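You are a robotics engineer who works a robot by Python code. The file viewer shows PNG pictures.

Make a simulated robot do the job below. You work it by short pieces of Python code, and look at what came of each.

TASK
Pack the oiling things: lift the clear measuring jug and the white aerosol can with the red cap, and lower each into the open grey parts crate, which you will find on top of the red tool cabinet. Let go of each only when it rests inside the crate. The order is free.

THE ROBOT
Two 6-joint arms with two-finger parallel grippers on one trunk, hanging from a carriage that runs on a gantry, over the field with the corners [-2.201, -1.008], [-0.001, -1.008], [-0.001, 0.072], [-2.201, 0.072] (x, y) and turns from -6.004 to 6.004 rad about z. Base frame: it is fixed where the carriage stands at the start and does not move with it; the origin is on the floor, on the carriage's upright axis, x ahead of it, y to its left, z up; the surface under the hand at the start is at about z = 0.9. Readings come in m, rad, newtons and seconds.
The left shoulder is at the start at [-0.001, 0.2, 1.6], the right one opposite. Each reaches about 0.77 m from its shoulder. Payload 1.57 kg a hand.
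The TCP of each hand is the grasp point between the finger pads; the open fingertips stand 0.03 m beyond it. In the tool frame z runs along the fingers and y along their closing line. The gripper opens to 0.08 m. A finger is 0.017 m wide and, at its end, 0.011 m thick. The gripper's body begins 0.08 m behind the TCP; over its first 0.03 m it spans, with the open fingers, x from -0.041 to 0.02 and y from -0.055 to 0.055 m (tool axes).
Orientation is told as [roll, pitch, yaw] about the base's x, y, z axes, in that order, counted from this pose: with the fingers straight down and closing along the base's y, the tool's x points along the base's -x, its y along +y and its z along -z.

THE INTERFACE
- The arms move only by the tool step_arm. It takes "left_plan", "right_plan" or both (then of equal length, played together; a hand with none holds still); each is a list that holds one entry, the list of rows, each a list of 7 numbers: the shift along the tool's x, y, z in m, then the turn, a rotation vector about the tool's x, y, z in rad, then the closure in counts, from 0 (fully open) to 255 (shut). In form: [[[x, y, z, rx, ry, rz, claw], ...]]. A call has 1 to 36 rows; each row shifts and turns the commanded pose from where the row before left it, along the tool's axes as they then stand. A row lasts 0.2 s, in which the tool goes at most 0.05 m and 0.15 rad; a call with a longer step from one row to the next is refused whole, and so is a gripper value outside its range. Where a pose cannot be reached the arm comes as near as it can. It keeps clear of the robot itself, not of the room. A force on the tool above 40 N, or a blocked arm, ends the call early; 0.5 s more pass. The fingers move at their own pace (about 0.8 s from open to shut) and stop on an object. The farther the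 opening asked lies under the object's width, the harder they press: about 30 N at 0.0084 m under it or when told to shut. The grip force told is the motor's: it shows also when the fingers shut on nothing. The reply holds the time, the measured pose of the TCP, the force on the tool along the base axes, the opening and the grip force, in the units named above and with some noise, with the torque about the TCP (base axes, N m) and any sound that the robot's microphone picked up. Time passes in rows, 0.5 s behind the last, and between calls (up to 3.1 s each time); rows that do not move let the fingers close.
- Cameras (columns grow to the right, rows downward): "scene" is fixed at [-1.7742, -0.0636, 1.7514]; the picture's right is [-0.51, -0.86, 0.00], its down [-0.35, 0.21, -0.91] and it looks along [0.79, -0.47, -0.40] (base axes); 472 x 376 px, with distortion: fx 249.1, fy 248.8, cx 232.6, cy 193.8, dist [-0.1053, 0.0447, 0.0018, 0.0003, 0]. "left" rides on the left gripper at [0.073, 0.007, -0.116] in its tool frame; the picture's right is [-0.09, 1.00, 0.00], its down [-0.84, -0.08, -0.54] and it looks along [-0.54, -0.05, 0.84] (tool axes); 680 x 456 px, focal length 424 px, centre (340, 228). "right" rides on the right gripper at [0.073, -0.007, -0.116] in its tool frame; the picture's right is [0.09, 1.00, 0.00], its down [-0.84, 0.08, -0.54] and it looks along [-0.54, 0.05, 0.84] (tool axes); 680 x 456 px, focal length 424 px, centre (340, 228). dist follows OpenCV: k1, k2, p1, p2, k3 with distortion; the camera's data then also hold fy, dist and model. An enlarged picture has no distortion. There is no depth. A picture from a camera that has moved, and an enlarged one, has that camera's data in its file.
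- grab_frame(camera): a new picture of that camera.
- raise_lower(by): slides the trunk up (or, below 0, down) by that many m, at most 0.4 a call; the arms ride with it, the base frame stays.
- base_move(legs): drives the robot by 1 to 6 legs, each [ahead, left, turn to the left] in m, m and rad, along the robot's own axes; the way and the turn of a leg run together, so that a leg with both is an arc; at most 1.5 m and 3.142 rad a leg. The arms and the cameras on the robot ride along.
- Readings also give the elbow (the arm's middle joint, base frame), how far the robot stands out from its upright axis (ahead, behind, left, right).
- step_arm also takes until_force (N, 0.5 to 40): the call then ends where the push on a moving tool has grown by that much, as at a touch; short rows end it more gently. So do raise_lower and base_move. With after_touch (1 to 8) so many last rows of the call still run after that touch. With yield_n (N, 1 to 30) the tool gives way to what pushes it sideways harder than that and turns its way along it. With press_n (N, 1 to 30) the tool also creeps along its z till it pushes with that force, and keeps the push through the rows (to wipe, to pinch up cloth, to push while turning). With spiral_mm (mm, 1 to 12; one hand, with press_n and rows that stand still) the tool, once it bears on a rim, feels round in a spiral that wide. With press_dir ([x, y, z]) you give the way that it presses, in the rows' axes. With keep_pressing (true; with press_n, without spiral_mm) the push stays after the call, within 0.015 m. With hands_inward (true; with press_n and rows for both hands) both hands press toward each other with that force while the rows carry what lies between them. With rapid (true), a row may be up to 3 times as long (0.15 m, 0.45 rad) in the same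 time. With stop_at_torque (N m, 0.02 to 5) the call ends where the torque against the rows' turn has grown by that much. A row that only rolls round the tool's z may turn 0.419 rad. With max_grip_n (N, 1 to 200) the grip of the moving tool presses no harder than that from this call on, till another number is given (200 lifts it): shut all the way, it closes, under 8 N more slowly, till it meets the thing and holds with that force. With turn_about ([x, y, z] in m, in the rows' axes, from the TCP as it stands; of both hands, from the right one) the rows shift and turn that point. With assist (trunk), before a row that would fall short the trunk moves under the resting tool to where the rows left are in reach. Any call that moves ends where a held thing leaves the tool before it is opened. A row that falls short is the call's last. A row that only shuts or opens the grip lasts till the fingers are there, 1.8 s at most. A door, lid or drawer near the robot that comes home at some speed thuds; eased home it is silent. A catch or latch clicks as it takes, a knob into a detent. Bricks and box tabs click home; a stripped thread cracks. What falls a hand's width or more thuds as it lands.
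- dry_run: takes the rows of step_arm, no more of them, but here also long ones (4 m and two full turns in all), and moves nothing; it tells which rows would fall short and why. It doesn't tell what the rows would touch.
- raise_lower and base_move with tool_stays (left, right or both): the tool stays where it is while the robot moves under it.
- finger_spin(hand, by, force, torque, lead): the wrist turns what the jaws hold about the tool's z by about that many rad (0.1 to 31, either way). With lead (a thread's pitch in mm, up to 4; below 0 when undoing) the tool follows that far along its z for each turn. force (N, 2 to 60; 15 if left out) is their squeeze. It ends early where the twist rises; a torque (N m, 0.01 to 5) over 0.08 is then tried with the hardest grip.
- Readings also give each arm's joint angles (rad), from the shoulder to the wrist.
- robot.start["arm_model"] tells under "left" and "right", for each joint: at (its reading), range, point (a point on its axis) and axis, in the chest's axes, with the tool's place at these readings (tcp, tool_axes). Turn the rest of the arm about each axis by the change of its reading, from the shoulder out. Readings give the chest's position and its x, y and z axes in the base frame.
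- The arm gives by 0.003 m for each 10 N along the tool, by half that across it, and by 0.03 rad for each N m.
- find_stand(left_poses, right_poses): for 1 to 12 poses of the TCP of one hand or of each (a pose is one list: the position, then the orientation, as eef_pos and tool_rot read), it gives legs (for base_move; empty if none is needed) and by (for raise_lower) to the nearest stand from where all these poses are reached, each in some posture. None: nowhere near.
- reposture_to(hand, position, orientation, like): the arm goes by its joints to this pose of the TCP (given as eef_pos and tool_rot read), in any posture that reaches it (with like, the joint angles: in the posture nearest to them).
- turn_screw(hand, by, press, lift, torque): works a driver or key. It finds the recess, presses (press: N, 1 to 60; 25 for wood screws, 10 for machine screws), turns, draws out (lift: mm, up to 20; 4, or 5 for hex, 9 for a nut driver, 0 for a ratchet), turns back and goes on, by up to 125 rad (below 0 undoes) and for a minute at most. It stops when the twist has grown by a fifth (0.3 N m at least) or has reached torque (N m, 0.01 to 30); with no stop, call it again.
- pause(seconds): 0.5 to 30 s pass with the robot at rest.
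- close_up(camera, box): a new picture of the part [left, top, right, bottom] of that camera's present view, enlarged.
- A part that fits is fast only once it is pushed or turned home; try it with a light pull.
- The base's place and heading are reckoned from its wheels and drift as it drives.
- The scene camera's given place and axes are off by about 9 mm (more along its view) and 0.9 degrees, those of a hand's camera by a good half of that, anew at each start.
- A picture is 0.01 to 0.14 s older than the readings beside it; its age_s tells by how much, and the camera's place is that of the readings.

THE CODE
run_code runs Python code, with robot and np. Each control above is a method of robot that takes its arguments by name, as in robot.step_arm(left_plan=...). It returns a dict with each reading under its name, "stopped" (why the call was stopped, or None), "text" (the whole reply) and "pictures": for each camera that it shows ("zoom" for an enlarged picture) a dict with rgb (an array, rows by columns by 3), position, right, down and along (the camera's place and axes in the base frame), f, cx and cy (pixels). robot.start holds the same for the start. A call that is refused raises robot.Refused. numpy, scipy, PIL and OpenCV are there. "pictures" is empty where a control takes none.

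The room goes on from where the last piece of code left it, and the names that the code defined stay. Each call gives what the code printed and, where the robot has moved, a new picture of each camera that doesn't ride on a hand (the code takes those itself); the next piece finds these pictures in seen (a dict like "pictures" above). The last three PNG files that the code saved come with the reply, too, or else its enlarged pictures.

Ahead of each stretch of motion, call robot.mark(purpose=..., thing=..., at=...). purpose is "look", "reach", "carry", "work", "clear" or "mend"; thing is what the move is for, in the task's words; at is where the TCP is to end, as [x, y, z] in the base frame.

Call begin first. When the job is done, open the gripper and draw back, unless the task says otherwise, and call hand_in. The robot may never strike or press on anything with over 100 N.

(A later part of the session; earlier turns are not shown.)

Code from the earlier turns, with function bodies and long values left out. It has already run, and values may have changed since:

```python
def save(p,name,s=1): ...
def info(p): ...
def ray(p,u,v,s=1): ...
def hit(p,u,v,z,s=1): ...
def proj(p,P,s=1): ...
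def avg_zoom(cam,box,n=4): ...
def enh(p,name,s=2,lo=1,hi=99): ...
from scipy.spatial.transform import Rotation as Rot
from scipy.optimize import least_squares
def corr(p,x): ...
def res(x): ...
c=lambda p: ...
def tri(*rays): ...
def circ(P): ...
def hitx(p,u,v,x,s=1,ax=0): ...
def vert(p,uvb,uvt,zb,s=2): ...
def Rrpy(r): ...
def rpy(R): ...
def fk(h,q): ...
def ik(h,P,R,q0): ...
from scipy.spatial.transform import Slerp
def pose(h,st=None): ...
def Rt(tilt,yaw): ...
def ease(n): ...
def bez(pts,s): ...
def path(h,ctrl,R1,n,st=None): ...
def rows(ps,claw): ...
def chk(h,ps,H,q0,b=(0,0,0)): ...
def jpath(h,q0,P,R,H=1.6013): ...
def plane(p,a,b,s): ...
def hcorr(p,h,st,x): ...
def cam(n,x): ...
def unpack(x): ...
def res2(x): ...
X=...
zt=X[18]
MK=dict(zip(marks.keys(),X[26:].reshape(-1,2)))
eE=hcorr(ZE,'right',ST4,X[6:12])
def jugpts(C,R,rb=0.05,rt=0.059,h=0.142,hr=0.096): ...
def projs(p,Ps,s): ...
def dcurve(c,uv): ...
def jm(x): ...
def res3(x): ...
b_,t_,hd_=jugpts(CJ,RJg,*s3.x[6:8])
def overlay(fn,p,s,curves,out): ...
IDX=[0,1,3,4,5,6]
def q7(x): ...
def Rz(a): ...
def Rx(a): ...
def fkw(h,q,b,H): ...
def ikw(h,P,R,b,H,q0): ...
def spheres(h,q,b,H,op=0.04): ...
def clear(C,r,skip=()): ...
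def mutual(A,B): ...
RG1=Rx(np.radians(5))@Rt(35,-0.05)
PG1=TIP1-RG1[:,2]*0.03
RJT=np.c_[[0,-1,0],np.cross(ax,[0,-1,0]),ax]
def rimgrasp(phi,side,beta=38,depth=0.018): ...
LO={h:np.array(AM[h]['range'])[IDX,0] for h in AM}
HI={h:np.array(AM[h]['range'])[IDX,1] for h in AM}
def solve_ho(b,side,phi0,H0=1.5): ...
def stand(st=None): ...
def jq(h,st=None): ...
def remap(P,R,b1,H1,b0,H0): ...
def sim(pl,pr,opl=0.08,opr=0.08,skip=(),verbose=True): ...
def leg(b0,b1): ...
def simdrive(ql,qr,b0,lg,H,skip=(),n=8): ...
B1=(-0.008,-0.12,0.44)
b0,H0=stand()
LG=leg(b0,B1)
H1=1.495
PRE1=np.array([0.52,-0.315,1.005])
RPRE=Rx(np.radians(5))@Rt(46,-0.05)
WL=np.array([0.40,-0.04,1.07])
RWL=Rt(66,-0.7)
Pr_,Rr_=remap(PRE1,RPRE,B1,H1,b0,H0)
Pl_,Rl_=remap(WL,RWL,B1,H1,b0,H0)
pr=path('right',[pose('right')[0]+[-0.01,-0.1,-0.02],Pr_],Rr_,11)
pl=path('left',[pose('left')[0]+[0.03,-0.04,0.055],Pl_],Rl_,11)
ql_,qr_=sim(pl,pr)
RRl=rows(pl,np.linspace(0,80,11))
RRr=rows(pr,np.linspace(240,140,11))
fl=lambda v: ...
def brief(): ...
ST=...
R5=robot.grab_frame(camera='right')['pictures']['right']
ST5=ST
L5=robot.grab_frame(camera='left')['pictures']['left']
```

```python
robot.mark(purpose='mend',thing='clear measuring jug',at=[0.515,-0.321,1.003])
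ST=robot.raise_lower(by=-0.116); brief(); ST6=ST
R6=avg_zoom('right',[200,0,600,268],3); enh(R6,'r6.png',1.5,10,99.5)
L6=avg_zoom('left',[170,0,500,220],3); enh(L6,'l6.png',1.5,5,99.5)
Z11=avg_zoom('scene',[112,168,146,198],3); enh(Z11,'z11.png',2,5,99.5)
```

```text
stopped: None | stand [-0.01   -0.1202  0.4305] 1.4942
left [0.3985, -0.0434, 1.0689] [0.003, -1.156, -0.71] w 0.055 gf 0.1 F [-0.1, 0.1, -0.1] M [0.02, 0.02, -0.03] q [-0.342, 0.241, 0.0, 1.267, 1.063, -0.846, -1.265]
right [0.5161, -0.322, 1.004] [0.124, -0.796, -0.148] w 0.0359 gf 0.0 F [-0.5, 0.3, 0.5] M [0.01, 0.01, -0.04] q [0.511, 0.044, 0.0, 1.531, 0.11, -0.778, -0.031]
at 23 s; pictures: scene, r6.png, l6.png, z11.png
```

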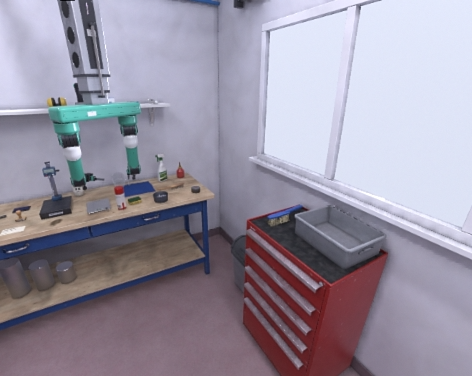

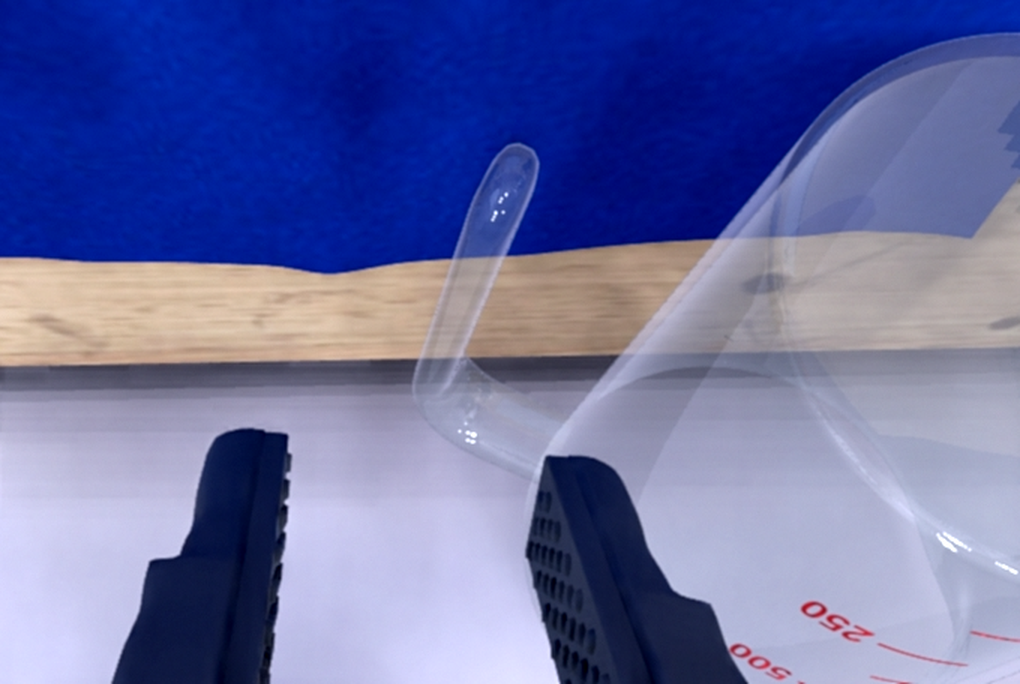

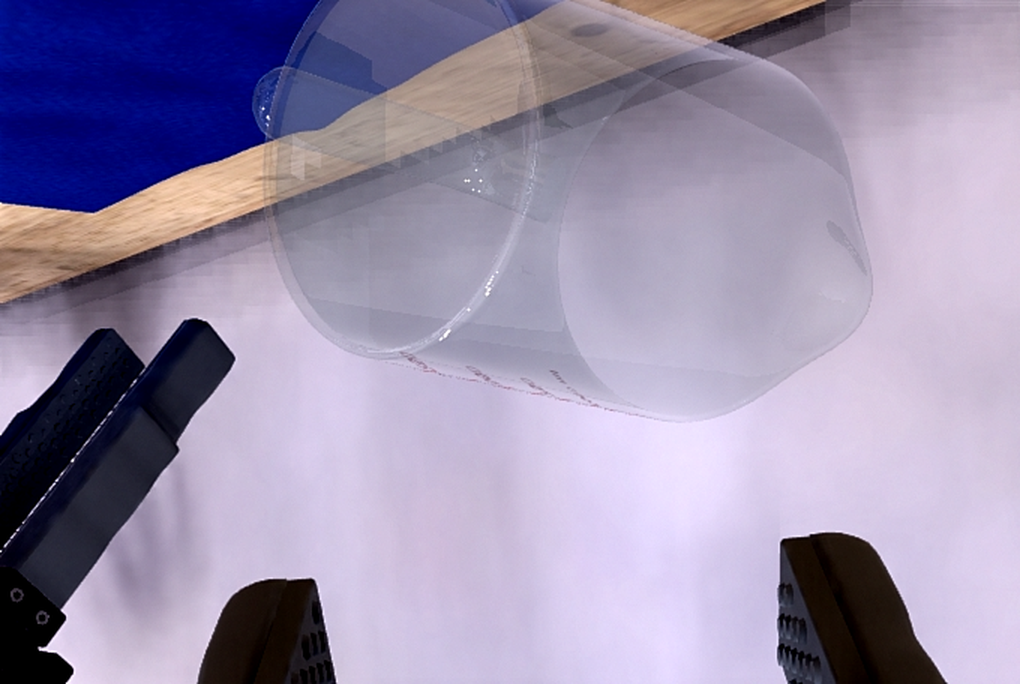

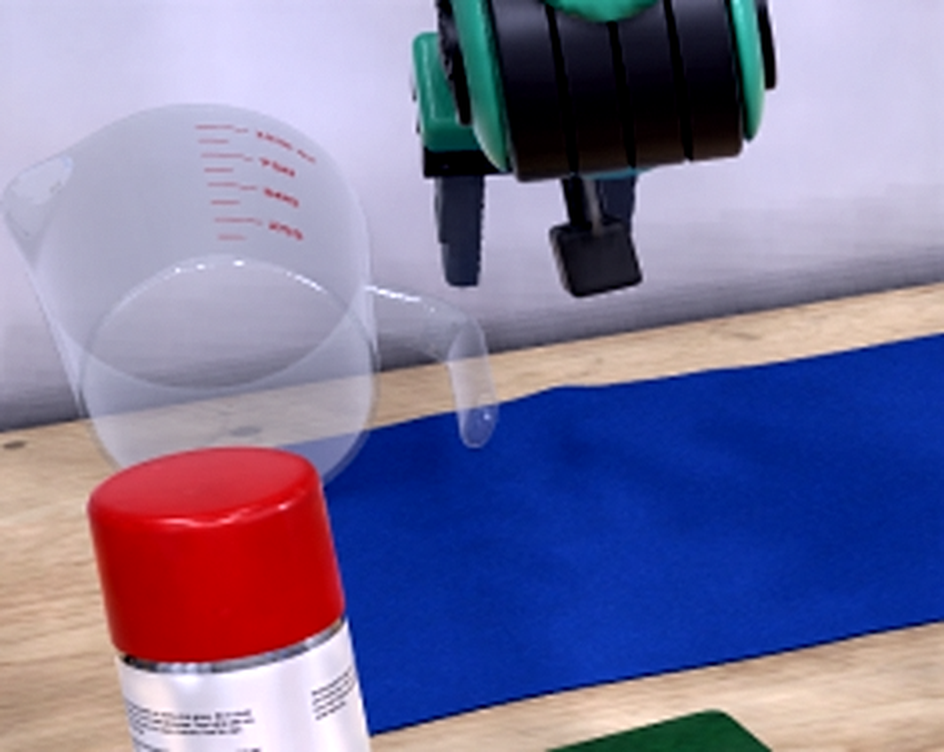

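```python
eR6=hcorr(R6,'right',ST6,X[6:12]); eL6=hcorr(L6,'left',ST6,X[0:6]); e11=corr(Z11,X[12:18]); eR5=hcorr(R5,'right',ST5,X[6:12])
print('knot B',MK['B'],hit(eR6,764,284,zt,1.5),hit(eL6,590,30,zt,1.5),'cl',MK['cl'],hit(eR6,972,237,zt,1.5))
print('cloth kink',tri(ray(eR6,335,273,1.5),ray(eL6,322,130,1.5),ray(e11,562,386,2)))
print('tip',tri(ray(eR6,510,172,1.5),ray(eL6,268,98,1.5),ray(e11,478,425,2),ray(eE,268,122,1.5)))
print('tip2',tri(ray(eR6,510,172,1.5),ray(eL6,268,98,1.5)))
print('bend',tri(ray(eR6,442,390,1.5),ray(eL6,470,160,1.5),ray(e11,466,338,2)),tri(ray(eR6,442,390,1.5),ray(eR5,556,15,1.5)))
n1,d1=plane(eR6,(500,200),(445,355),1.5); n2,d2=plane(eL6,(300,107),(440,150),1.5)
for x in(0.57,0.59,0.61,0.63,0.65): print(x,np.linalg.solve([n1[1:],n2[1:]],[d1-n1[0]*x,d2-n2[0]*x]))
print('width in left view',hitx(eL6,340,85,-0.298,1.5,1),hitx(eL6,325,150,-0.298,1.5,1))
P,R=pose('right'); print('own tip',P+R@[0.008,0.018,0.03],P+R@[-0.008,0.018,0.03],proj(eL6,P+R@[0.008,0.024,0.03],1.5),proj(eL6,P+R@[-0.008,0.024,0.03],1.5), proj(eR6,P+R@[0.008,0.0187,0.03],1.5),proj(eR6,P+R@[0.008,-0.0187,0.03],1.5))
overlay('r6.png',eR6,1.5,[b_,t_,hd_],'oe.png');overlay('l6.png',eL6,1.5,[b_,t_,hd_],'oc.png')
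```

```text
knot B [ 0.6381 -0.2219] [ 0.634  -0.2227  0.9021] [ 0.6423 -0.2262  0.9021] cl [ 0.6116 -0.1844] [ 0.6119 -0.1821  0.9021]
cloth kink (array([ 0.6187, -0.3329,  0.9064]), [0.0019, 0.0031, 0.0027])
tip (array([ 0.568 , -0.297 ,  0.9129]), [0.0016, 0.0028, 0.0007, 0.0006])
tip2 (array([ 0.568 , -0.2968,  0.9136]), [0.0022, 0.0022])
bend (array([ 0.6635, -0.305 ,  0.9176]), [0.0023, 0.0031, 0.0042]) (array([ 0.6631, -0.3024,  0.9177]), [0.0003, 0.0003])
0.57 [-0.2982  0.9145]
0.59 [-0.2999  0.9155]
0.61 [-0.3015  0.9165]
0.63 [-0.3032  0.9175]
0.65 [-0.3048  0.9185]
width in left view [ 0.6002 -0.298   0.9063] [ 0.591  -0.298   0.9276]
own tip [ 0.5332 -0.3027  0.979 ] [ 0.5443 -0.3044  0.9904] [194.8332 306.1831] [227.3589 347.2656] [528.0004 454.566 ] [275.5451 432.9043]
at 23 s; pictures: oe.png, oc.png
```

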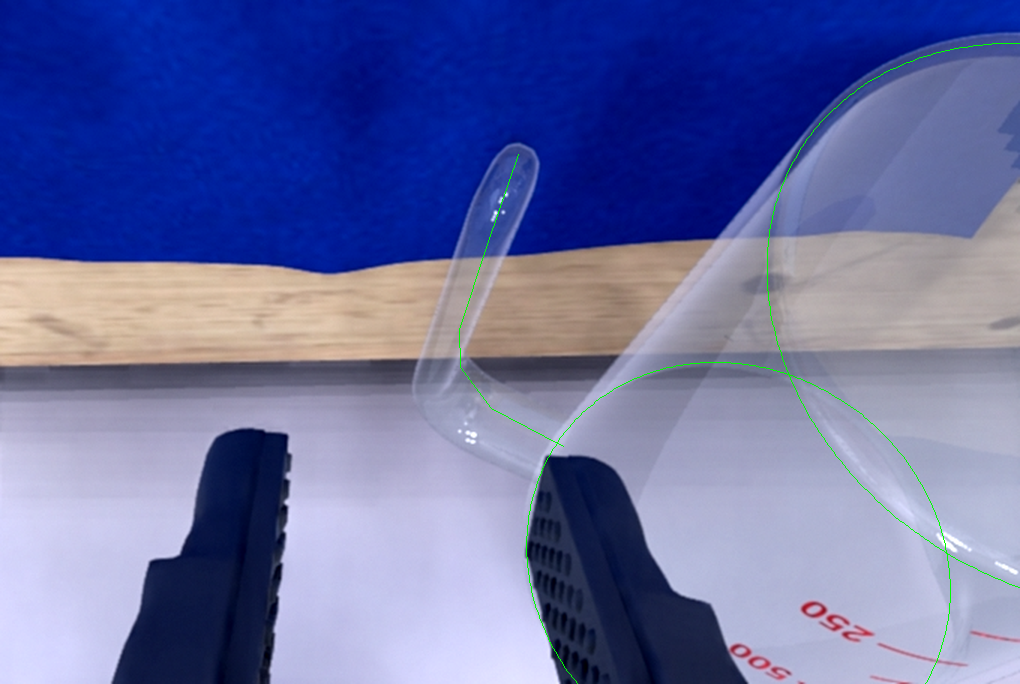

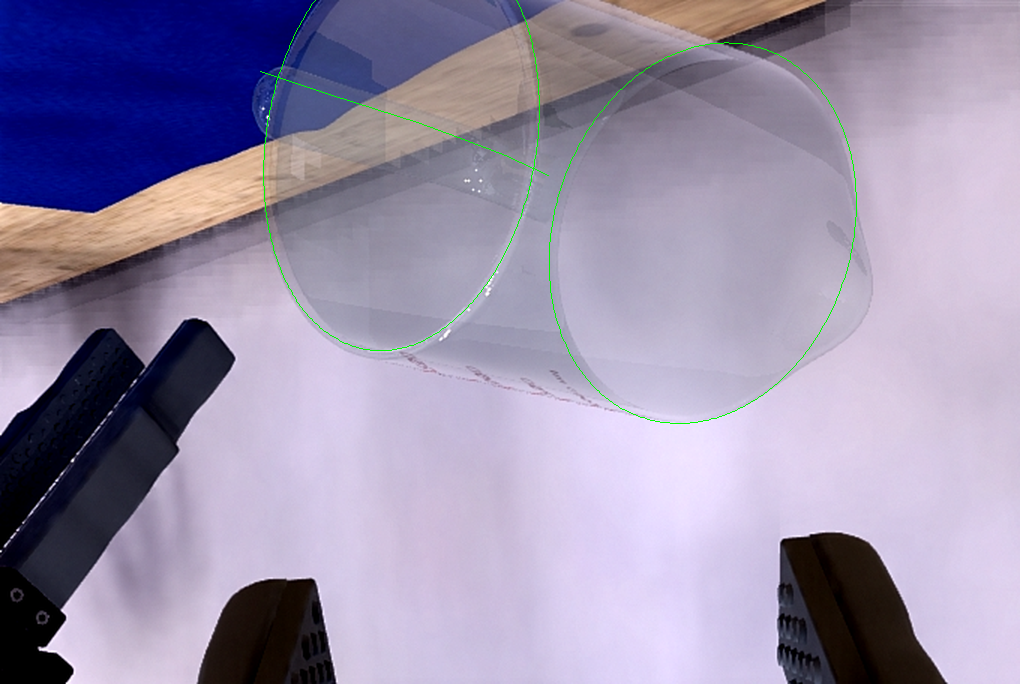

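```python
RG1=Rx(np.radians(9))@Rt(35,0)
RG1=Rz(-0.075)@RG1
TIP1=np.array([0.634,-0.3045,0.9115]); PG1=TIP1-RG1[:,2]*0.03
print(PG1,[ (PG1+RG1@[0.0085,y,0.03]).round(4) for y in(-0.022,-0.013,0.013,0.022)])
robot.mark(purpose='mend',thing='clear measuring jug',at=fl(PG1))
ST=robot.raise_lower(by=-0.042); brief()
assert ST['stopped'] is None
A1=PG1-RG1[:,2]*0.016
pr=path('right',[[0.56,-0.307,0.968],A1-RG1[:,2]*0.022,A1],RG1,7)
sim(None,pr,0.055,0.028)
rr=rows(pr,165); d=robot.dry_run(right_plan=rr); print(d['text'])
print(ikw('right',PG1,RG1,*stand(),jq('right')))
if 'every row' in d['text']:
    ST=robot.step_arm(right_plan=rr); brief(); ST7=ST
    R7=avg_zoom('right',[200,90,530,310],3); enh(R7,'r7.png',1.5,10,99.5)
    L7=avg_zoom('left',[170,0,500,220],3); enh(L7,'l7.png',1.5,5,99.5)
```

```text
[ 0.6166 -0.307   0.9358] [array([ 0.6255, -0.3249,  0.9032]), array([ 0.6262, -0.316 ,  0.9047]), array([ 0.6281, -0.2904,  0.9087]), array([ 0.6287, -0.2815,  0.9101])]
stopped: None | stand [-0.0108 -0.1211  0.4305] 1.45
left [0.3996, -0.043, 1.0274] [0.003, -1.156, -0.71] w 0.055 gf 0.0 F [-0.7, 0.1, -0.1] M [-0.03, 0.04, 0.02] q [-0.342, 0.241, 0.0, 1.278, 1.058, -0.852, -1.257]
right [0.5136, -0.321, 0.9614] [0.124, -0.792, -0.149] w 0.0359 gf 0.1 F [-0.5, 0.1, -0.2] M [-0.03, 0.01, -0.02] q [0.511, 0.042, 0.0, 1.539, 0.108, -0.787, -0.03]
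0 L [-0.34  0.24  1.28  1.06 -0.85 -1.26] 0 scale 0.056 R [ 0.51  0.04  1.54  0.11 -0.79 -0.03] 0.0 bench 0.031 mut 0.178
1 L [-0.34  0.24  1.28  1.06 -0.85 -1.26] 0 scale 0.056 R [ 0.5   0.07  1.52  0.1  -0.81 -0.02] 0.0 bench 0.032 mut 0.18
2 L [-0.34  0.24  1.28  1.06 -0.85 -1.26] 0 scale 0.056 R [ 0.5   0.13  1.47  0.1  -0.84 -0.  ] 0.0 bench 0.033 mut 0.183
3 L [-0.34  0.24  1.28  1.06 -0.85 -1.26] 0 scale 0.056 R [ 0.49  0.21  1.39  0.11 -0.87  0.01] 0.0 bench 0.033 mut 0.189
4 L [-0.34  0.24  1.28  1.06 -0.85 -1.26] 0 scale 0.056 R [ 0.49  0.3   1.27  0.12 -0.88  0.01] 0.0 bench 0.032 mut 0.19
5 L [-0.34  0.24  1.28  1.06 -0.85 -1.26] 0 scale 0.056 R [ 0.49  0.39  1.13  0.14 -0.87  0.01] 0.0 bench 0.028 mut 0.194
6 L [-0.34  0.24  1.28  1.06 -0.85 -1.26] 0 scale 0.056 R [ 0.49  0.47  0.98  0.16 -0.83 -0.01] 0.0 bench 0.021 mut 0.198
7 L [-0.34  0.24  1.28  1.06 -0.85 -1.26] 0 scale 0.056 R [ 0.49  0.52  0.89  0.17 -0.79 -0.02] 0.0 bench 0.015 mut 0.2
every row is in reach
(array([ 0.4875,  0.6026,  0.    ,  0.6672,  0.1932, -0.6605, -0.048 ]), np.float64(3.66881119645961e-10))
stopped: None | stand [-0.0108 -0.1211  0.4305] 1.4504
left [0.3989, -0.0438, 1.0266] [0.003, -1.156, -0.71] w 0.055 gf 0.1 F [-0.3, -0.4, -0.1] M [0.0, 0.03, -0.03] q [-0.342, 0.241, 0.0, 1.272, 1.059, -0.848, -1.262]
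right [0.6076, -0.3089, 0.9476] [0.19, -0.602, -0.183] w 0.0277 gf 0.1 F [0.2, 0.2, -0.1] M [-0.03, 0.03, -0.01] q [0.492, 0.515, 0.0, 0.883, 0.171, -0.787, -0.021]
at 26 s; pictures: scene, r7.png, l7.png
```

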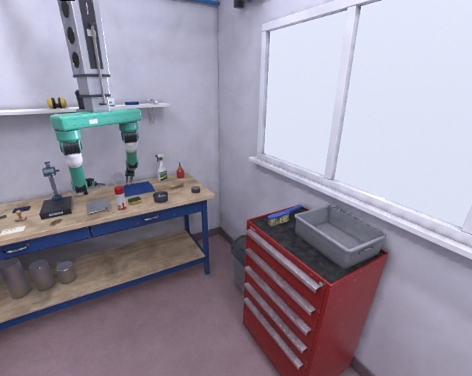

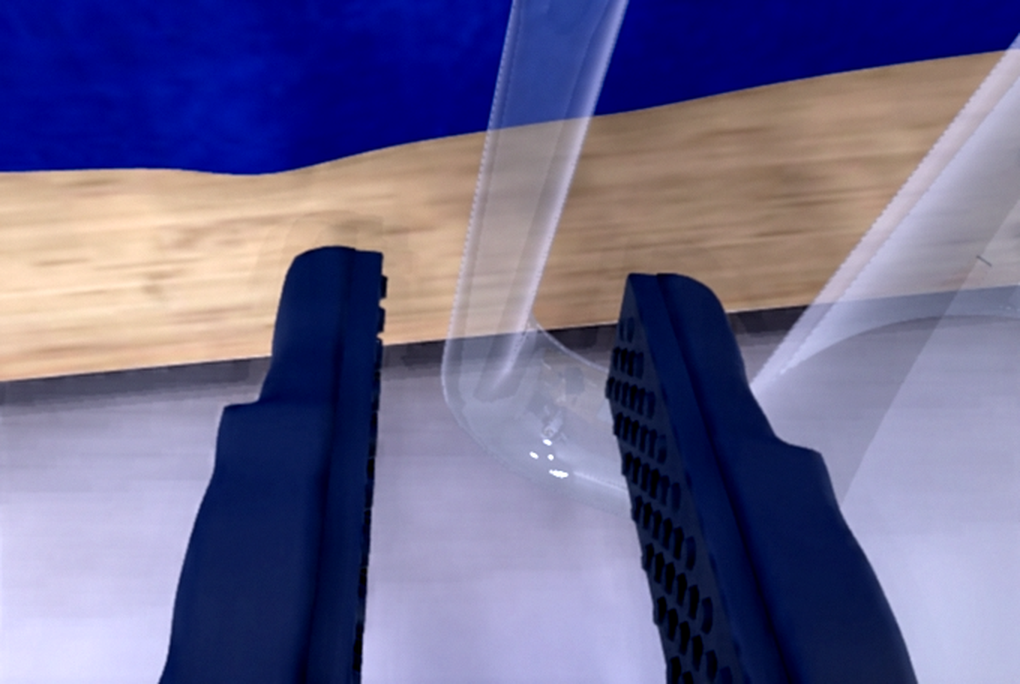

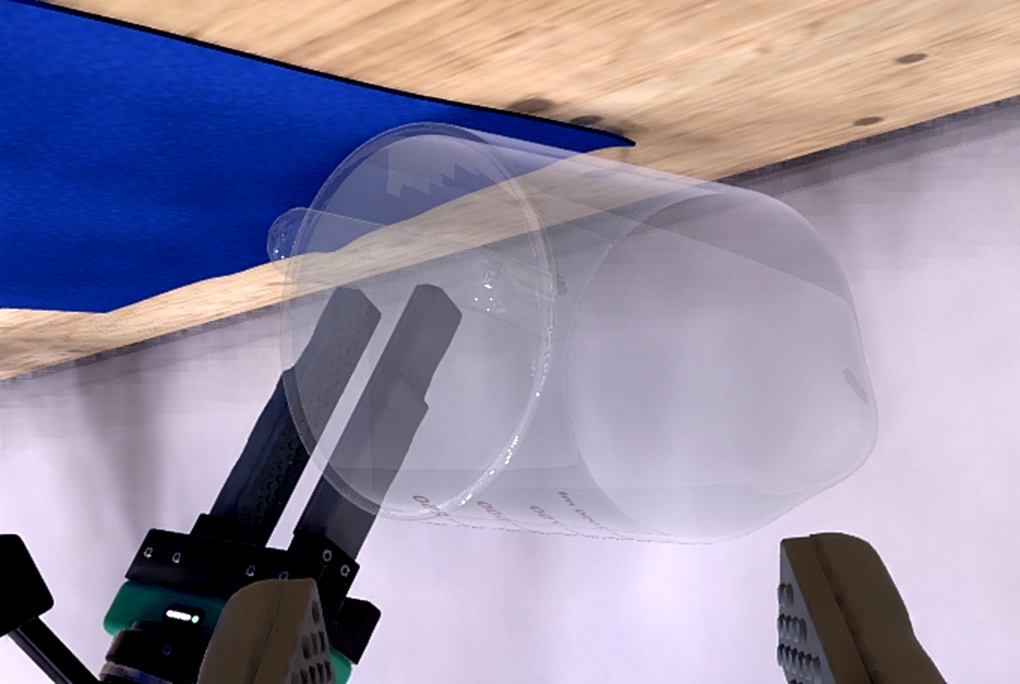

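```python
robot.mark(purpose='mend',thing='clear measuring jug',at=fl(PG1))
rr=[[[0,0.0001,0.004,0,0,0,182]]*6+[[0,0,-0.001,0,0,0,182]]]
ST=robot.step_arm(right_plan=rr,until_force=3,after_touch=1); brief()
P,R=pose('right'); print([(P+R@[0.0085,y,0.03]).round(4) for y in(-0.02,-0.011,0.011,0.02)])
R8=avg_zoom('right',[200,90,530,310],2); enh(R8,'r8.png',1.5,10,99.5)
L8=avg_zoom('left',[200,20,400,153],2); enh(L8,'l8.png',1.5,5,99.5)
```

```text
stopped: stopped in row 7 (right hand): the force on the tool changed by as much as was asked; the commanded pose now lies on the row's line, as far along as the tool got | stand [-0.0105 -0.1211  0.4306] 1.4503
left [0.3992, -0.0439, 1.0267] [0.003, -1.156, -0.71] w 0.055 gf 0.0 F [-0.3, 0.3, -0.4] M [0.0, 0.01, -0.02] q [-0.342, 0.241, 0.0, 1.274, 1.059, -0.848, -1.26]
right [0.6215, -0.3063, 0.9323] [0.189, -0.602, -0.184] w 0.0231 gf 0.0 F [-0.5, 0.3, 2.4] M [-0.02, 0.0, -0.03] q [0.485, 0.653, 0.0, 0.548, 0.208, -0.592, -0.066]
[array([ 0.6305, -0.3222,  0.9001]), array([ 0.6312, -0.3134,  0.9015]), array([ 0.6329, -0.2917,  0.9049]), array([ 0.6336, -0.2828,  0.9063])]
at 28 s; pictures: scene, r8.png, l8.png
```

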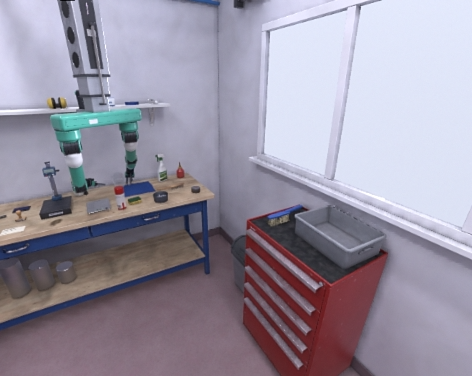

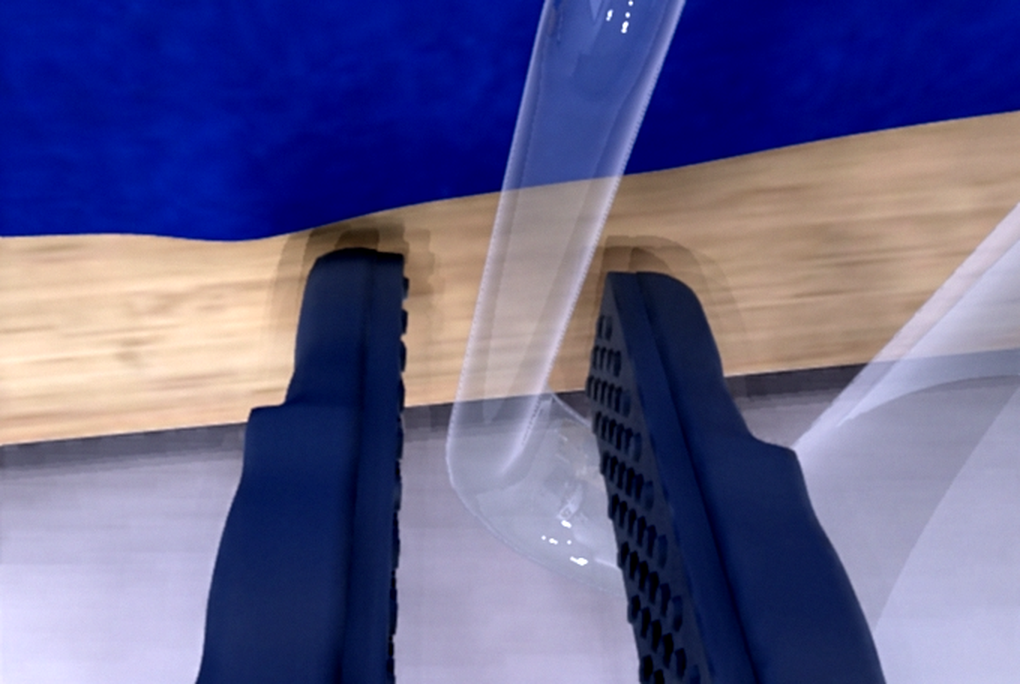

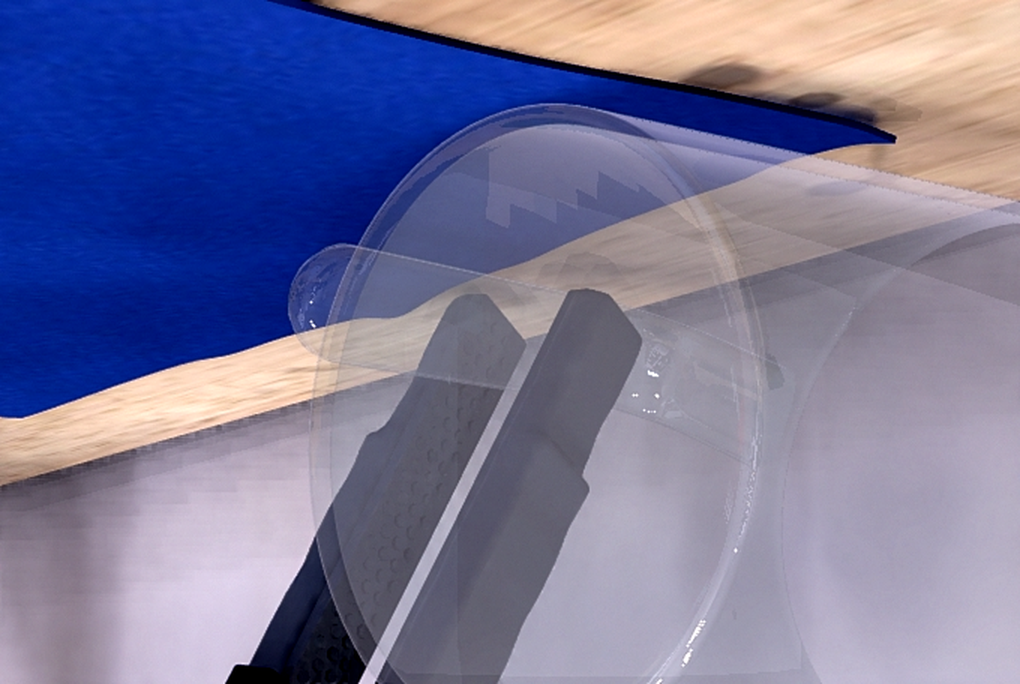

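```python
robot.mark(purpose='mend',thing='clear measuring jug',at=fl(pose('right')[0]))
ST=robot.step_arm(right_plan=[[[0,0.0015,-0.0005,0,0,0,225],[0,0,0,0,0,0,255]]]); brief()
assert ST['stopped'] is None and 0.005<ST['right_grip_width']<0.02
P,R=pose('right'); T=P+[-0.05,0.012,0.07]; RT=Rot.from_rotvec([0,-np.radians(10),0]).as_matrix()@R
pr=path('right',[P+[-0.004,0.01,0.04],T],RT,8); sim(None,pr,0.055,0.012)
rr=rows(pr,255); d=robot.dry_run(right_plan=rr); print(d['text'])
if 'every row' in d['text']:
    robot.mark(purpose='mend',thing='clear measuring jug',at=fl(T))
    ST=robot.step_arm(right_plan=rr); brief(); ST9=ST
R9=robot.grab_frame(camera='right')['pictures']['right']; save(R9,'r9.png',1.5)
L9=avg_zoom('left',[130,0,530,268],3); enh(L9,'l9.png',1.5,5,99.5)
Z12=avg_zoom('scene',[108,162,146,196],3); enh(Z12,'z12.png',2,5,99.5)
```

```text
stopped: None | stand [-0.0105 -0.1212  0.4305] 1.4505
left [0.3992, -0.044, 1.0267] [0.003, -1.156, -0.71] w 0.055 gf 0.0 F [0.5, -0.1, 0.9] M [-0.03, 0.02, 0.02] q [-0.342, 0.241, 0.0, 1.272, 1.061, -0.848, -1.262]
right [0.6205, -0.3051, 0.9329] [0.198, -0.604, -0.187] w 0.0117 gf 30.6 F [0.9, -0.2, 1.9] M [0.23, 0.0, -0.02] q [0.485, 0.641, 0.0, 0.569, 0.213, -0.6, -0.066]
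0 L [-0.34  0.24  1.27  1.06 -0.85 -1.26] 0 scale 0.055 R [ 0.48  0.64  0.57  0.22 -0.6  -0.07] 0.0 bench 0.0 mut 0.203
1 L [-0.34  0.24  1.27  1.06 -0.85 -1.26] 0 scale 0.055 R [ 0.48  0.6   0.67  0.2  -0.65 -0.05] 0.0 bench 0.006 mut 0.201
2 L [-0.34  0.24  1.27  1.06 -0.85 -1.26] 0 scale 0.055 R [ 0.48  0.55  0.81  0.18 -0.71 -0.02] 0.0 bench 0.016 mut 0.197
3 L [-0.34  0.24  1.27  1.06 -0.85 -1.26] 0 scale 0.055 R [ 0.47  0.48  0.97  0.17 -0.77  0.  ] 0.0 bench 0.028 mut 0.192
4 L [-0.34  0.24  1.27  1.06 -0.85 -1.26] 0 scale 0.055 R [ 0.47  0.41  1.12  0.16 -0.82  0.02] 0.0 bench 0.042 mut 0.186
5 L [-0.34  0.24  1.27  1.06 -0.85 -1.26] 0 scale 0.055 R [ 0.46  0.34  1.25  0.15 -0.86  0.03] 0.0 bench 0.053 mut 0.181
6 L [-0.34  0.24  1.27  1.06 -0.85 -1.26] 0 scale 0.055 R [ 0.46  0.29  1.36  0.15 -0.89  0.04] 0.0 bench 0.063 mut 0.178
7 L [-0.34  0.24  1.27  1.06 -0.85 -1.26] 0 scale 0.055 R [ 0.46  0.25  1.43  0.14 -0.9   0.04] 0.0 bench 0.069 mut 0.176
8 L [-0.34  0.24  1.27  1.06 -0.85 -1.26] 0 scale 0.055 R [ 0.46  0.22  1.47  0.14 -0.9   0.04] 0.0 bench 0.073 mut 0.175
every row is in reach
stopped: None | stand [-0.0108 -0.1211  0.4305] 1.4504
left [0.399, -0.0438, 1.0267] [0.003, -1.156, -0.71] w 0.055 gf 0.0 F [-0.4, 0.4, 0.4] M [-0.01, 0.01, 0.0] q [-0.342, 0.241, 0.0, 1.272, 1.061, -0.85, -1.262]
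right [0.5702, -0.2908, 1.0025] [0.225, -0.776, -0.209] w 0.0094 gf 30.3 F [-0.5, -0.2, -1.6] M [-0.12, -0.04, -0.01] q [0.452, 0.222, 0.0, 1.477, 0.119, -0.904, 0.059]
at 30 s; pictures: scene, r9.png, l9.png, z12.png
```

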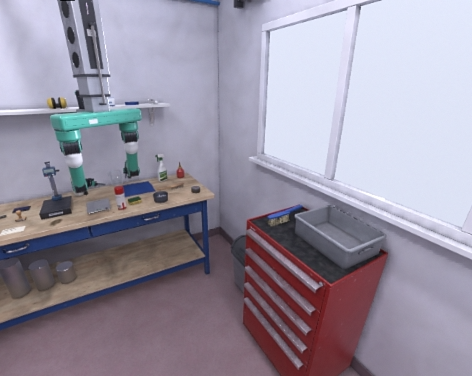

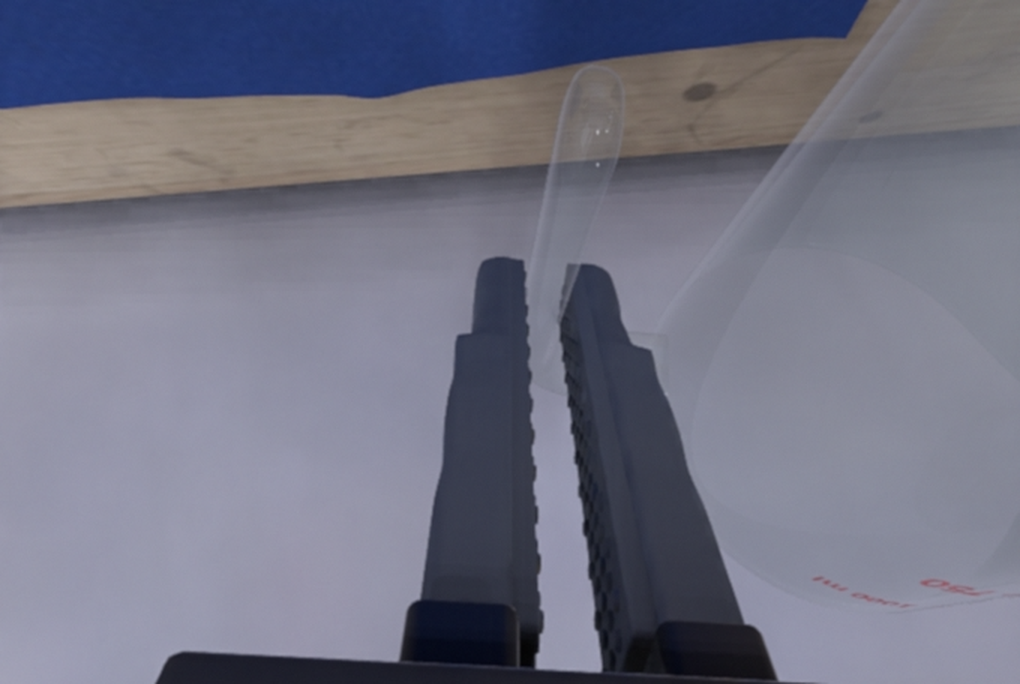

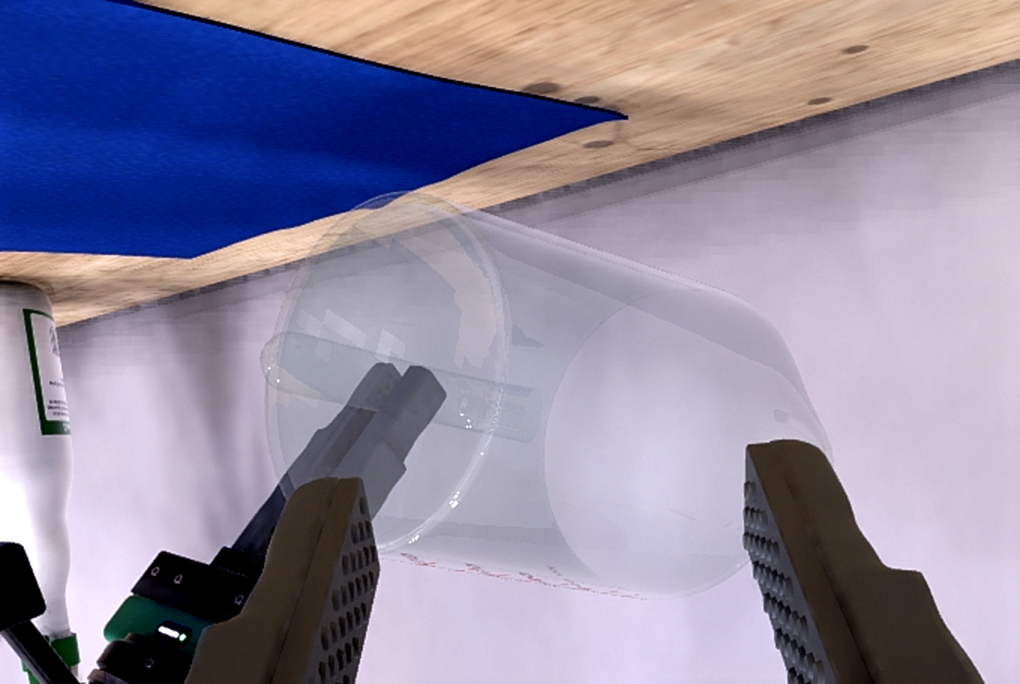

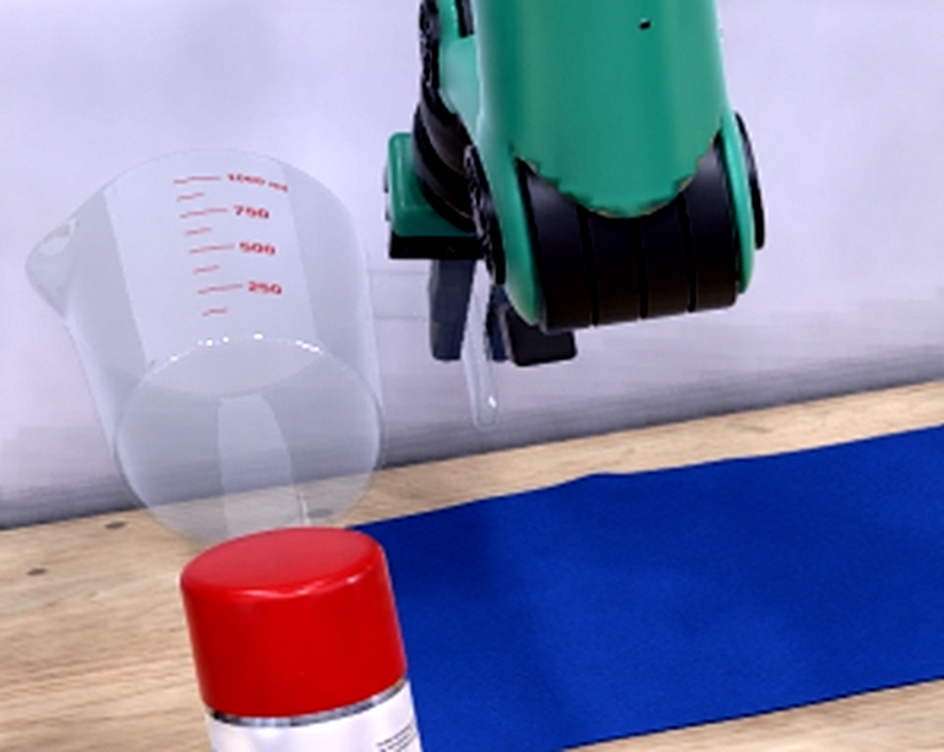

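```python
def jugcurves(C,R,rb=0.0505,rt=0.060,h=0.143):
    th=np.linspace(0,2*np.pi,121)
    base=C+(R@np.c_[rb*np.cos(th),rb*np.sin(th),0*th+0.003].T).T
    top=C+(R@np.c_[rt*np.cos(th),rt*np.sin(th),0*th+h].T).T
    hd=C+(R@np.array([[0.095,0,0.028],[0.096,0,0.06],[0.098,0,0.11],[0.096,0,0.124],[0.085,0,0.133],[rt-0.002,0,0.133]]).T).T
    return base,top,hd
def fitjug(C0,R0,cams,ob,ot,oh,pts=(),wp=(0.02,0.3)):
    def f(x):
        C=C0+x[:3];R=Rot.from_rotvec(x[3:6]).as_matrix()@R0; cur=jugcurves(C,R); r=[]
        for cu,o in zip(cur,(ob,ot,oh)):
            for k,us in o.items():
                p,s,w=cams[k]; cc=projs(p,cu,s); dist=(C+R[:,2]*0.07-p['position'])@p['along']
                r+=[dcurve(cc,np.array(uv))/(p['f']*s)*dist/w for uv in us]
        for k,Pj,uv in pts:
            p,s,w=cams[k];Pw=C+R@Pj; r+=list((proj(p,Pw,s)-uv)/(p['f']*s)*((Pw-p['position'])@p['along'])/w)
        return np.r_[r,x[:3]/wp[0],x[3:]/wp[1]]
    s=least_squares(f,np.zeros(6)); print(np.round(s.fun,1),s.x)
    return C0+s.x[:3],Rot.from_rotvec(s.x[3:6]).as_matrix()@R0
eR9=hcorr(R9,'right',ST9,X[6:12]); eL9=hcorr(L9,'left',ST9,X[0:6]); e12=corr(Z12,X[12:18])
P,R=pose('right'); C0=P+R@(np.array([0,0,0.02])-RJT@[0.097,0,0.095]); R0_=R@RJT
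cams={'R':(eR9,1.5,0.002),'L':(eL9,1.5,0.002),'S':(e12,2,0.003)}
C9,R9j=fitjug(C0,R0_,cams,{'L':[(405,191),(330,225),(280,320),(266,420),(420,540),(470,480),(510,340),(480,235)],'S':[(250,338),(170,360),(117,440),(150,515),(345,375),(382,440),(360,495)]},
  {'L':[(700,288),(620,310),(560,390),(546,480),(590,570),(670,598),(780,345)],'S':[(215,148),(140,168),(300,168),(350,220)],'R':[(720,540),(800,597),(890,611),(692,430),(740,290),(800,246),(920,285)]},
  {'R':[(580,170),(552,270)],'L':[(330,372),(440,400),(520,413)],'S':[(482,370),(400,292)]},[('R',[0.095,0,0.028],(598,95)),('L',[0.095,0,0.028],(272,358)),('S',[0.095,0,0.028],(487,417))])
print(C9,R9j); RJT=R.T@R9j; CJT=R.T@(C9-P); print(RJT,CJT)
cv=jugcurves(C9,R9j); overlay('r9.png',eR9,1.5,cv,'oe.png');overlay('l9.png',eL9,1.5,cv,'oc.png');overlay('z12.png',e12,2,cv,'od.png')
```

```text
[ 0.7  0.3  0.   0.2  0.7  0.3  0.5  0.4  0.8  0.8  1.3  0.8  1.3  0.
  0.1  0.7  0.   0.1  0.   0.9  1.4  2.   0.2  1.6  0.8  1.1  0.   0.3
  1.4  3.   2.4  0.3  0.9  0.2  0.5  0.2  0.4  0.3  0.9  0.4 -0.5  0.6
 -1.7 -0.7  0.  -0.5 -0.3 -0.2 -0.1  0.1 -0.2  0.2] [-0.006  -0.0047 -0.0017  0.0411 -0.049   0.0731]
[ 0.49   -0.1909  0.9858] [[ 0.0313  0.2191  0.9752]
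 [-0.9793  0.202  -0.0139]
 [-0.2001 -0.9546  0.2208]]
[[-0.0267  0.5456 -0.8376]
 [-0.9959  0.058   0.0696]
 [ 0.0866  0.836   0.5418]] [ 0.0825  0.0918 -0.038 ]
at 30 s; pictures: oe.png, oc.png, od.png
```

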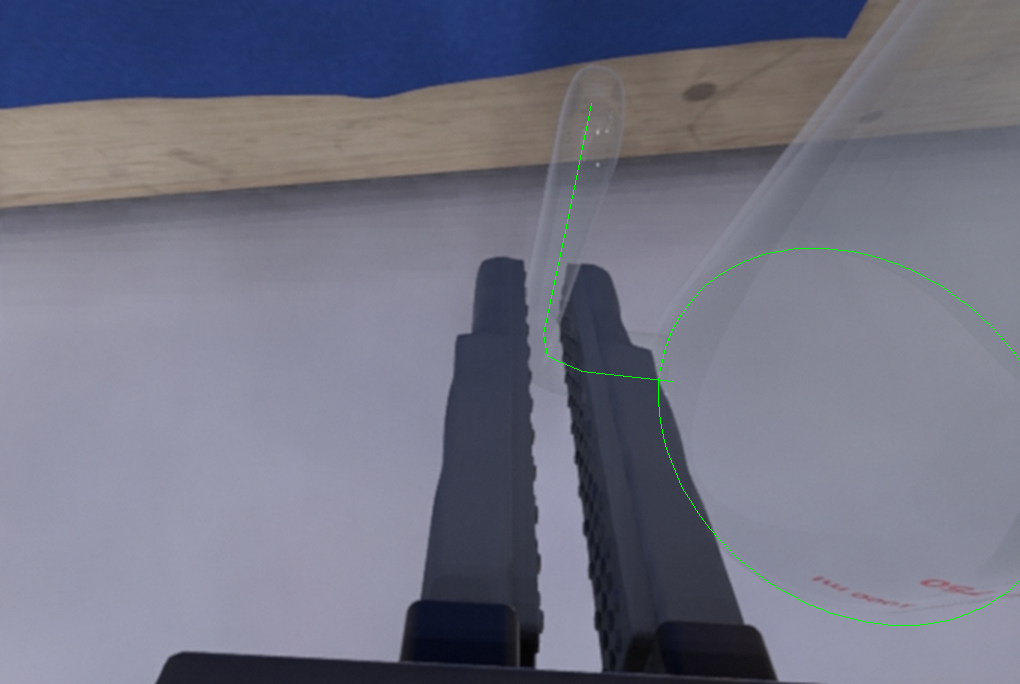

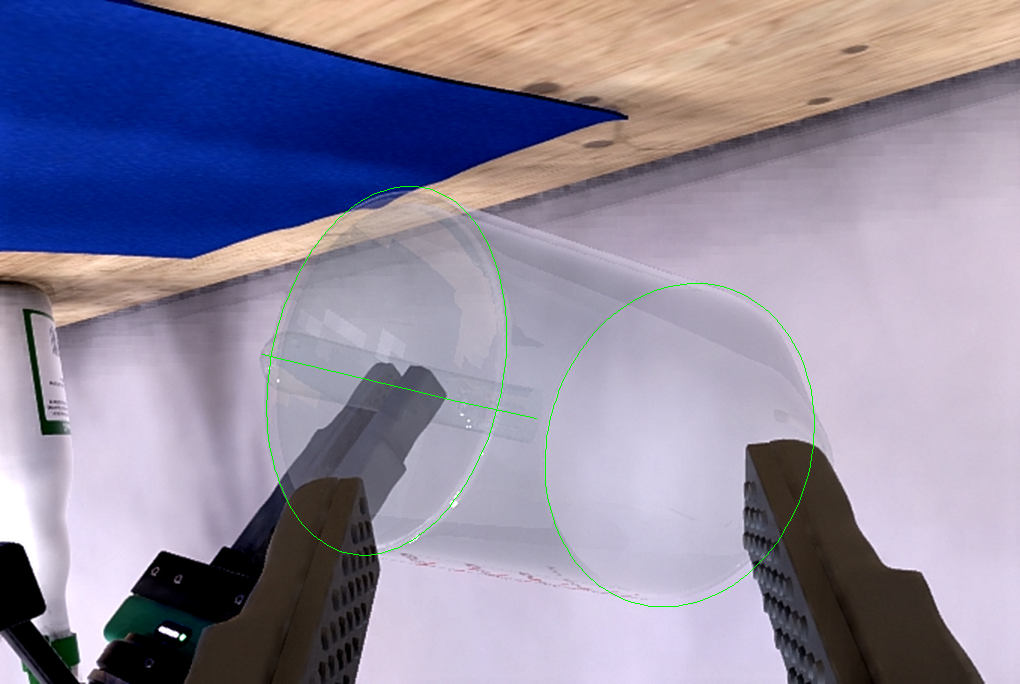

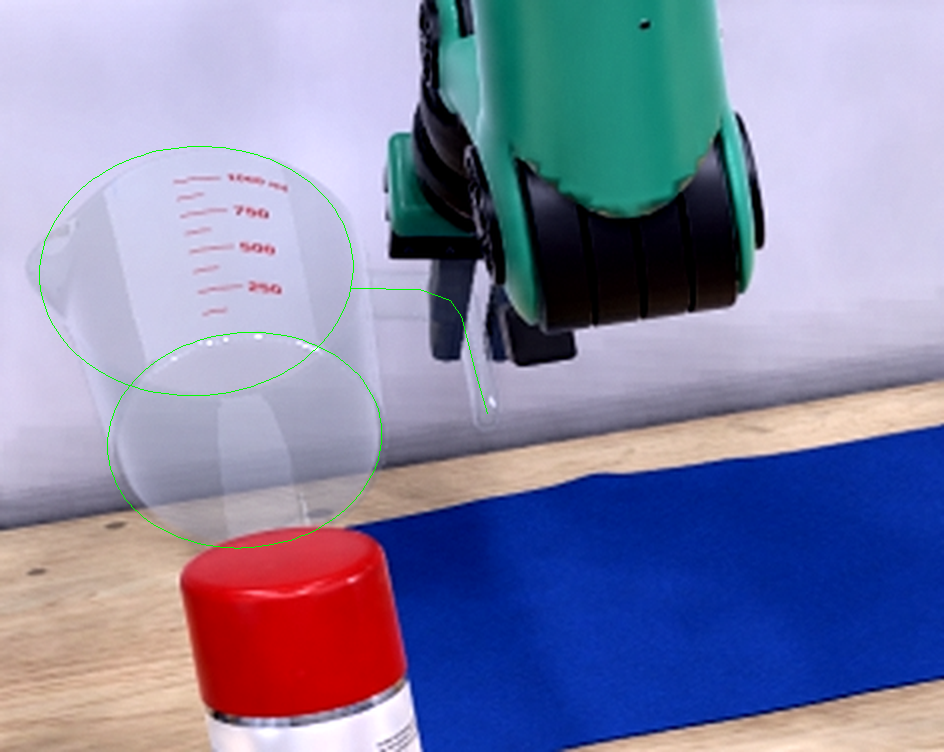

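```python
def jugspheres(C,R):
    S=[(C+R@[0,0,z],0.054+z*0.05) for z in(0.04,0.075,0.11)]
    for a in np.linspace(0,2*np.pi,12,endpoint=False): S+=[(C+R@[0.046*np.cos(a),0.046*np.sin(a),0.005],0.006),(C+R@[0.057*np.cos(a),0.057*np.sin(a),0.139],0.005)]
    S+=[(C+R@[-0.068,0,0.138],0.007)]+[(C+R@[0.097,0,z],0.012) for z in(0.03,0.06,0.09,0.12)]
    return np.array([s[0] for s in S]),np.array([s[1] for s in S])
def solve_ho(side,phi0,beta=38):
    b,H=stand(); qg=jq('right'); ql0=jq('left')
    def f(x):
        qr,ql,phi=q7(x[:6]),q7(x[6:12]),x[12]
        Pr,Rr,_=fkw('right',qr,b,H);Pl,Rl,_=fkw('left',ql,b,H)
        Rj=Rr@RJT;Cj=Pr+Rr@CJT; p,R=rimgrasp(phi,side,beta)
        r=list((Cj+Rj@p-Pl)*300)+list(Rot.from_matrix(Rj@R@Rl.T).as_rotvec()*60)
        r+=list((x[:6]-qg[IDX])*[.5,.5,.4,.3,.3,.3])+list((x[6:12]-[-0.4,0.3,1.2,0.3,-0.7,-0.3])*[.4,.4,.4,.4,.4,.4])
        for h,xx in(('right',x[:6]),('left',x[6:12])): r+=list(np.maximum(0,LO[h]+0.25-xx)*10)+list(np.maximum(0,xx-HI[h]+0.25)*10)
        A=spheres('right',qr,b,H,0.012);B=spheres('left',ql,b,H,0.05)
        for S in(A,B,jugspheres(Cj,Rj)): r+=[max(0,0.04-v)*100 for v in clear(*S).values()]
        r.append(max(0,0.04-mutual(A,B))*100)
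        m=Cj+Rj@[0,0,0.07]; r+=list((m-[0.5,-0.22,1.0])*[6,4,6])
        ph=abs((phi+np.pi)%(2*np.pi)-np.pi); r+=[max(0,1.0-ph)*10,max(0,ph-2.1)*10]
        return np.array(r)
    s=least_squares(f,np.r_[qg[0],0.1,1.2,-0.3,0.6,0,-0.8,0.3,1.2,0,-0.6,0,phi0],max_nfev=100)
    x=s.x;Pr,Rr,_=fkw('right',q7(x[:6]),b,H);Pl,Rl,_=fkw('left',q7(x[6:12]),b,H)
    print(side,'cost',round(s.cost,2),'\n  qr',x[:6].round(2),'ql',x[6:12].round(2),'phi',np.degrees(x[12]).round(),'\n  Pr',Pr.round(3),'Pl',Pl.round(3),'axis',(Rr@RJT)[:,2].round(2),'hdl',(Rr@RJT)[:,0].round(2),'base',(Pr+Rr@CJT).round(3),'zR',Rr[:,2].round(2),'zL',Rl[:,2].round(2),'xL',Rl[:,0].round(2))
    return dict(Pr=Pr,Rr=Rr,Pl=Pl,Rl=Rl,phi=x[12],side=side,qr=q7(x[:6]),ql=q7(x[6:12]))
HO={(sd,p0):solve_ho(sd,p0) for sd in(1,-1) for p0 in(2.0,-2.0)}
```

```text
1 cost 0.45 
  qr [ 0.52 -0.08  1.22 -0.75  1.12 -0.75] ql [-0.55  0.59  0.7   1.   -0.71  0.8 ] phi 240.0 
  Pr [ 0.443 -0.196  1.111] Pl [ 0.441 -0.129  0.995] axis [-0.12  0.97  0.22] hdl [-0.24 -0.24  0.94] base [ 0.494 -0.253  1.007] zR [0.72 0.55 0.42] zL [ 0.56 -0.62 -0.55] xL [-0.45 -0.78  0.43]
1 cost 0.48 
  qr [ 0.76  0.32  0.84 -1.23  1.37  0.62] ql [-0.51  0.56  0.91  0.94 -0.71 -0.44] phi -239.0 
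  Pr [ 0.518 -0.236  1.1  ] Pl [ 0.476 -0.104  1.053] axis [-0.13  0.56  0.82] hdl [ 0.68 -0.55  0.48] base [ 0.476 -0.218  0.979] zR [0.6  0.77 0.23] zL [ 0.67 -0.58 -0.46] xL [-0.68 -0.25 -0.69]
-1 cost 0.77 
  qr [ 0.95  0.3   0.7  -0.74  1.42  0.31] ql [-0.87  0.89  0.7   0.67 -0.72 -0.63] phi -60.0 
  Pr [ 0.512 -0.379  1.136] Pl [ 0.467 -0.306  1.144] axis [-0.09  0.4   0.91] hdl [ 0.2  -0.89  0.41] base [ 0.519 -0.322  1.02 ] zR [0.78 0.32 0.53] zL [ 0.51 -0.69 -0.51] xL [-0.43  0.3  -0.85]
-1 cost 0.61 
  qr [ 0.77  0.26  0.8  -0.85  1.25  0.22] ql [-0.69  0.77  0.7   1.04 -0.73 -0.86] phi -61.0 
  Pr [ 0.53  -0.292  1.11 ] Pl [ 0.479 -0.223  1.109] axis [-0.07  0.56  0.82] hdl [ 0.31 -0.77  0.55] base [ 0.523 -0.259  0.986] zR [0.78 0.48 0.39] zL [ 0.54 -0.73 -0.41] xL [-0.51  0.1  -0.85]
at 30 s; pictures: none, as the robot has not moved
```

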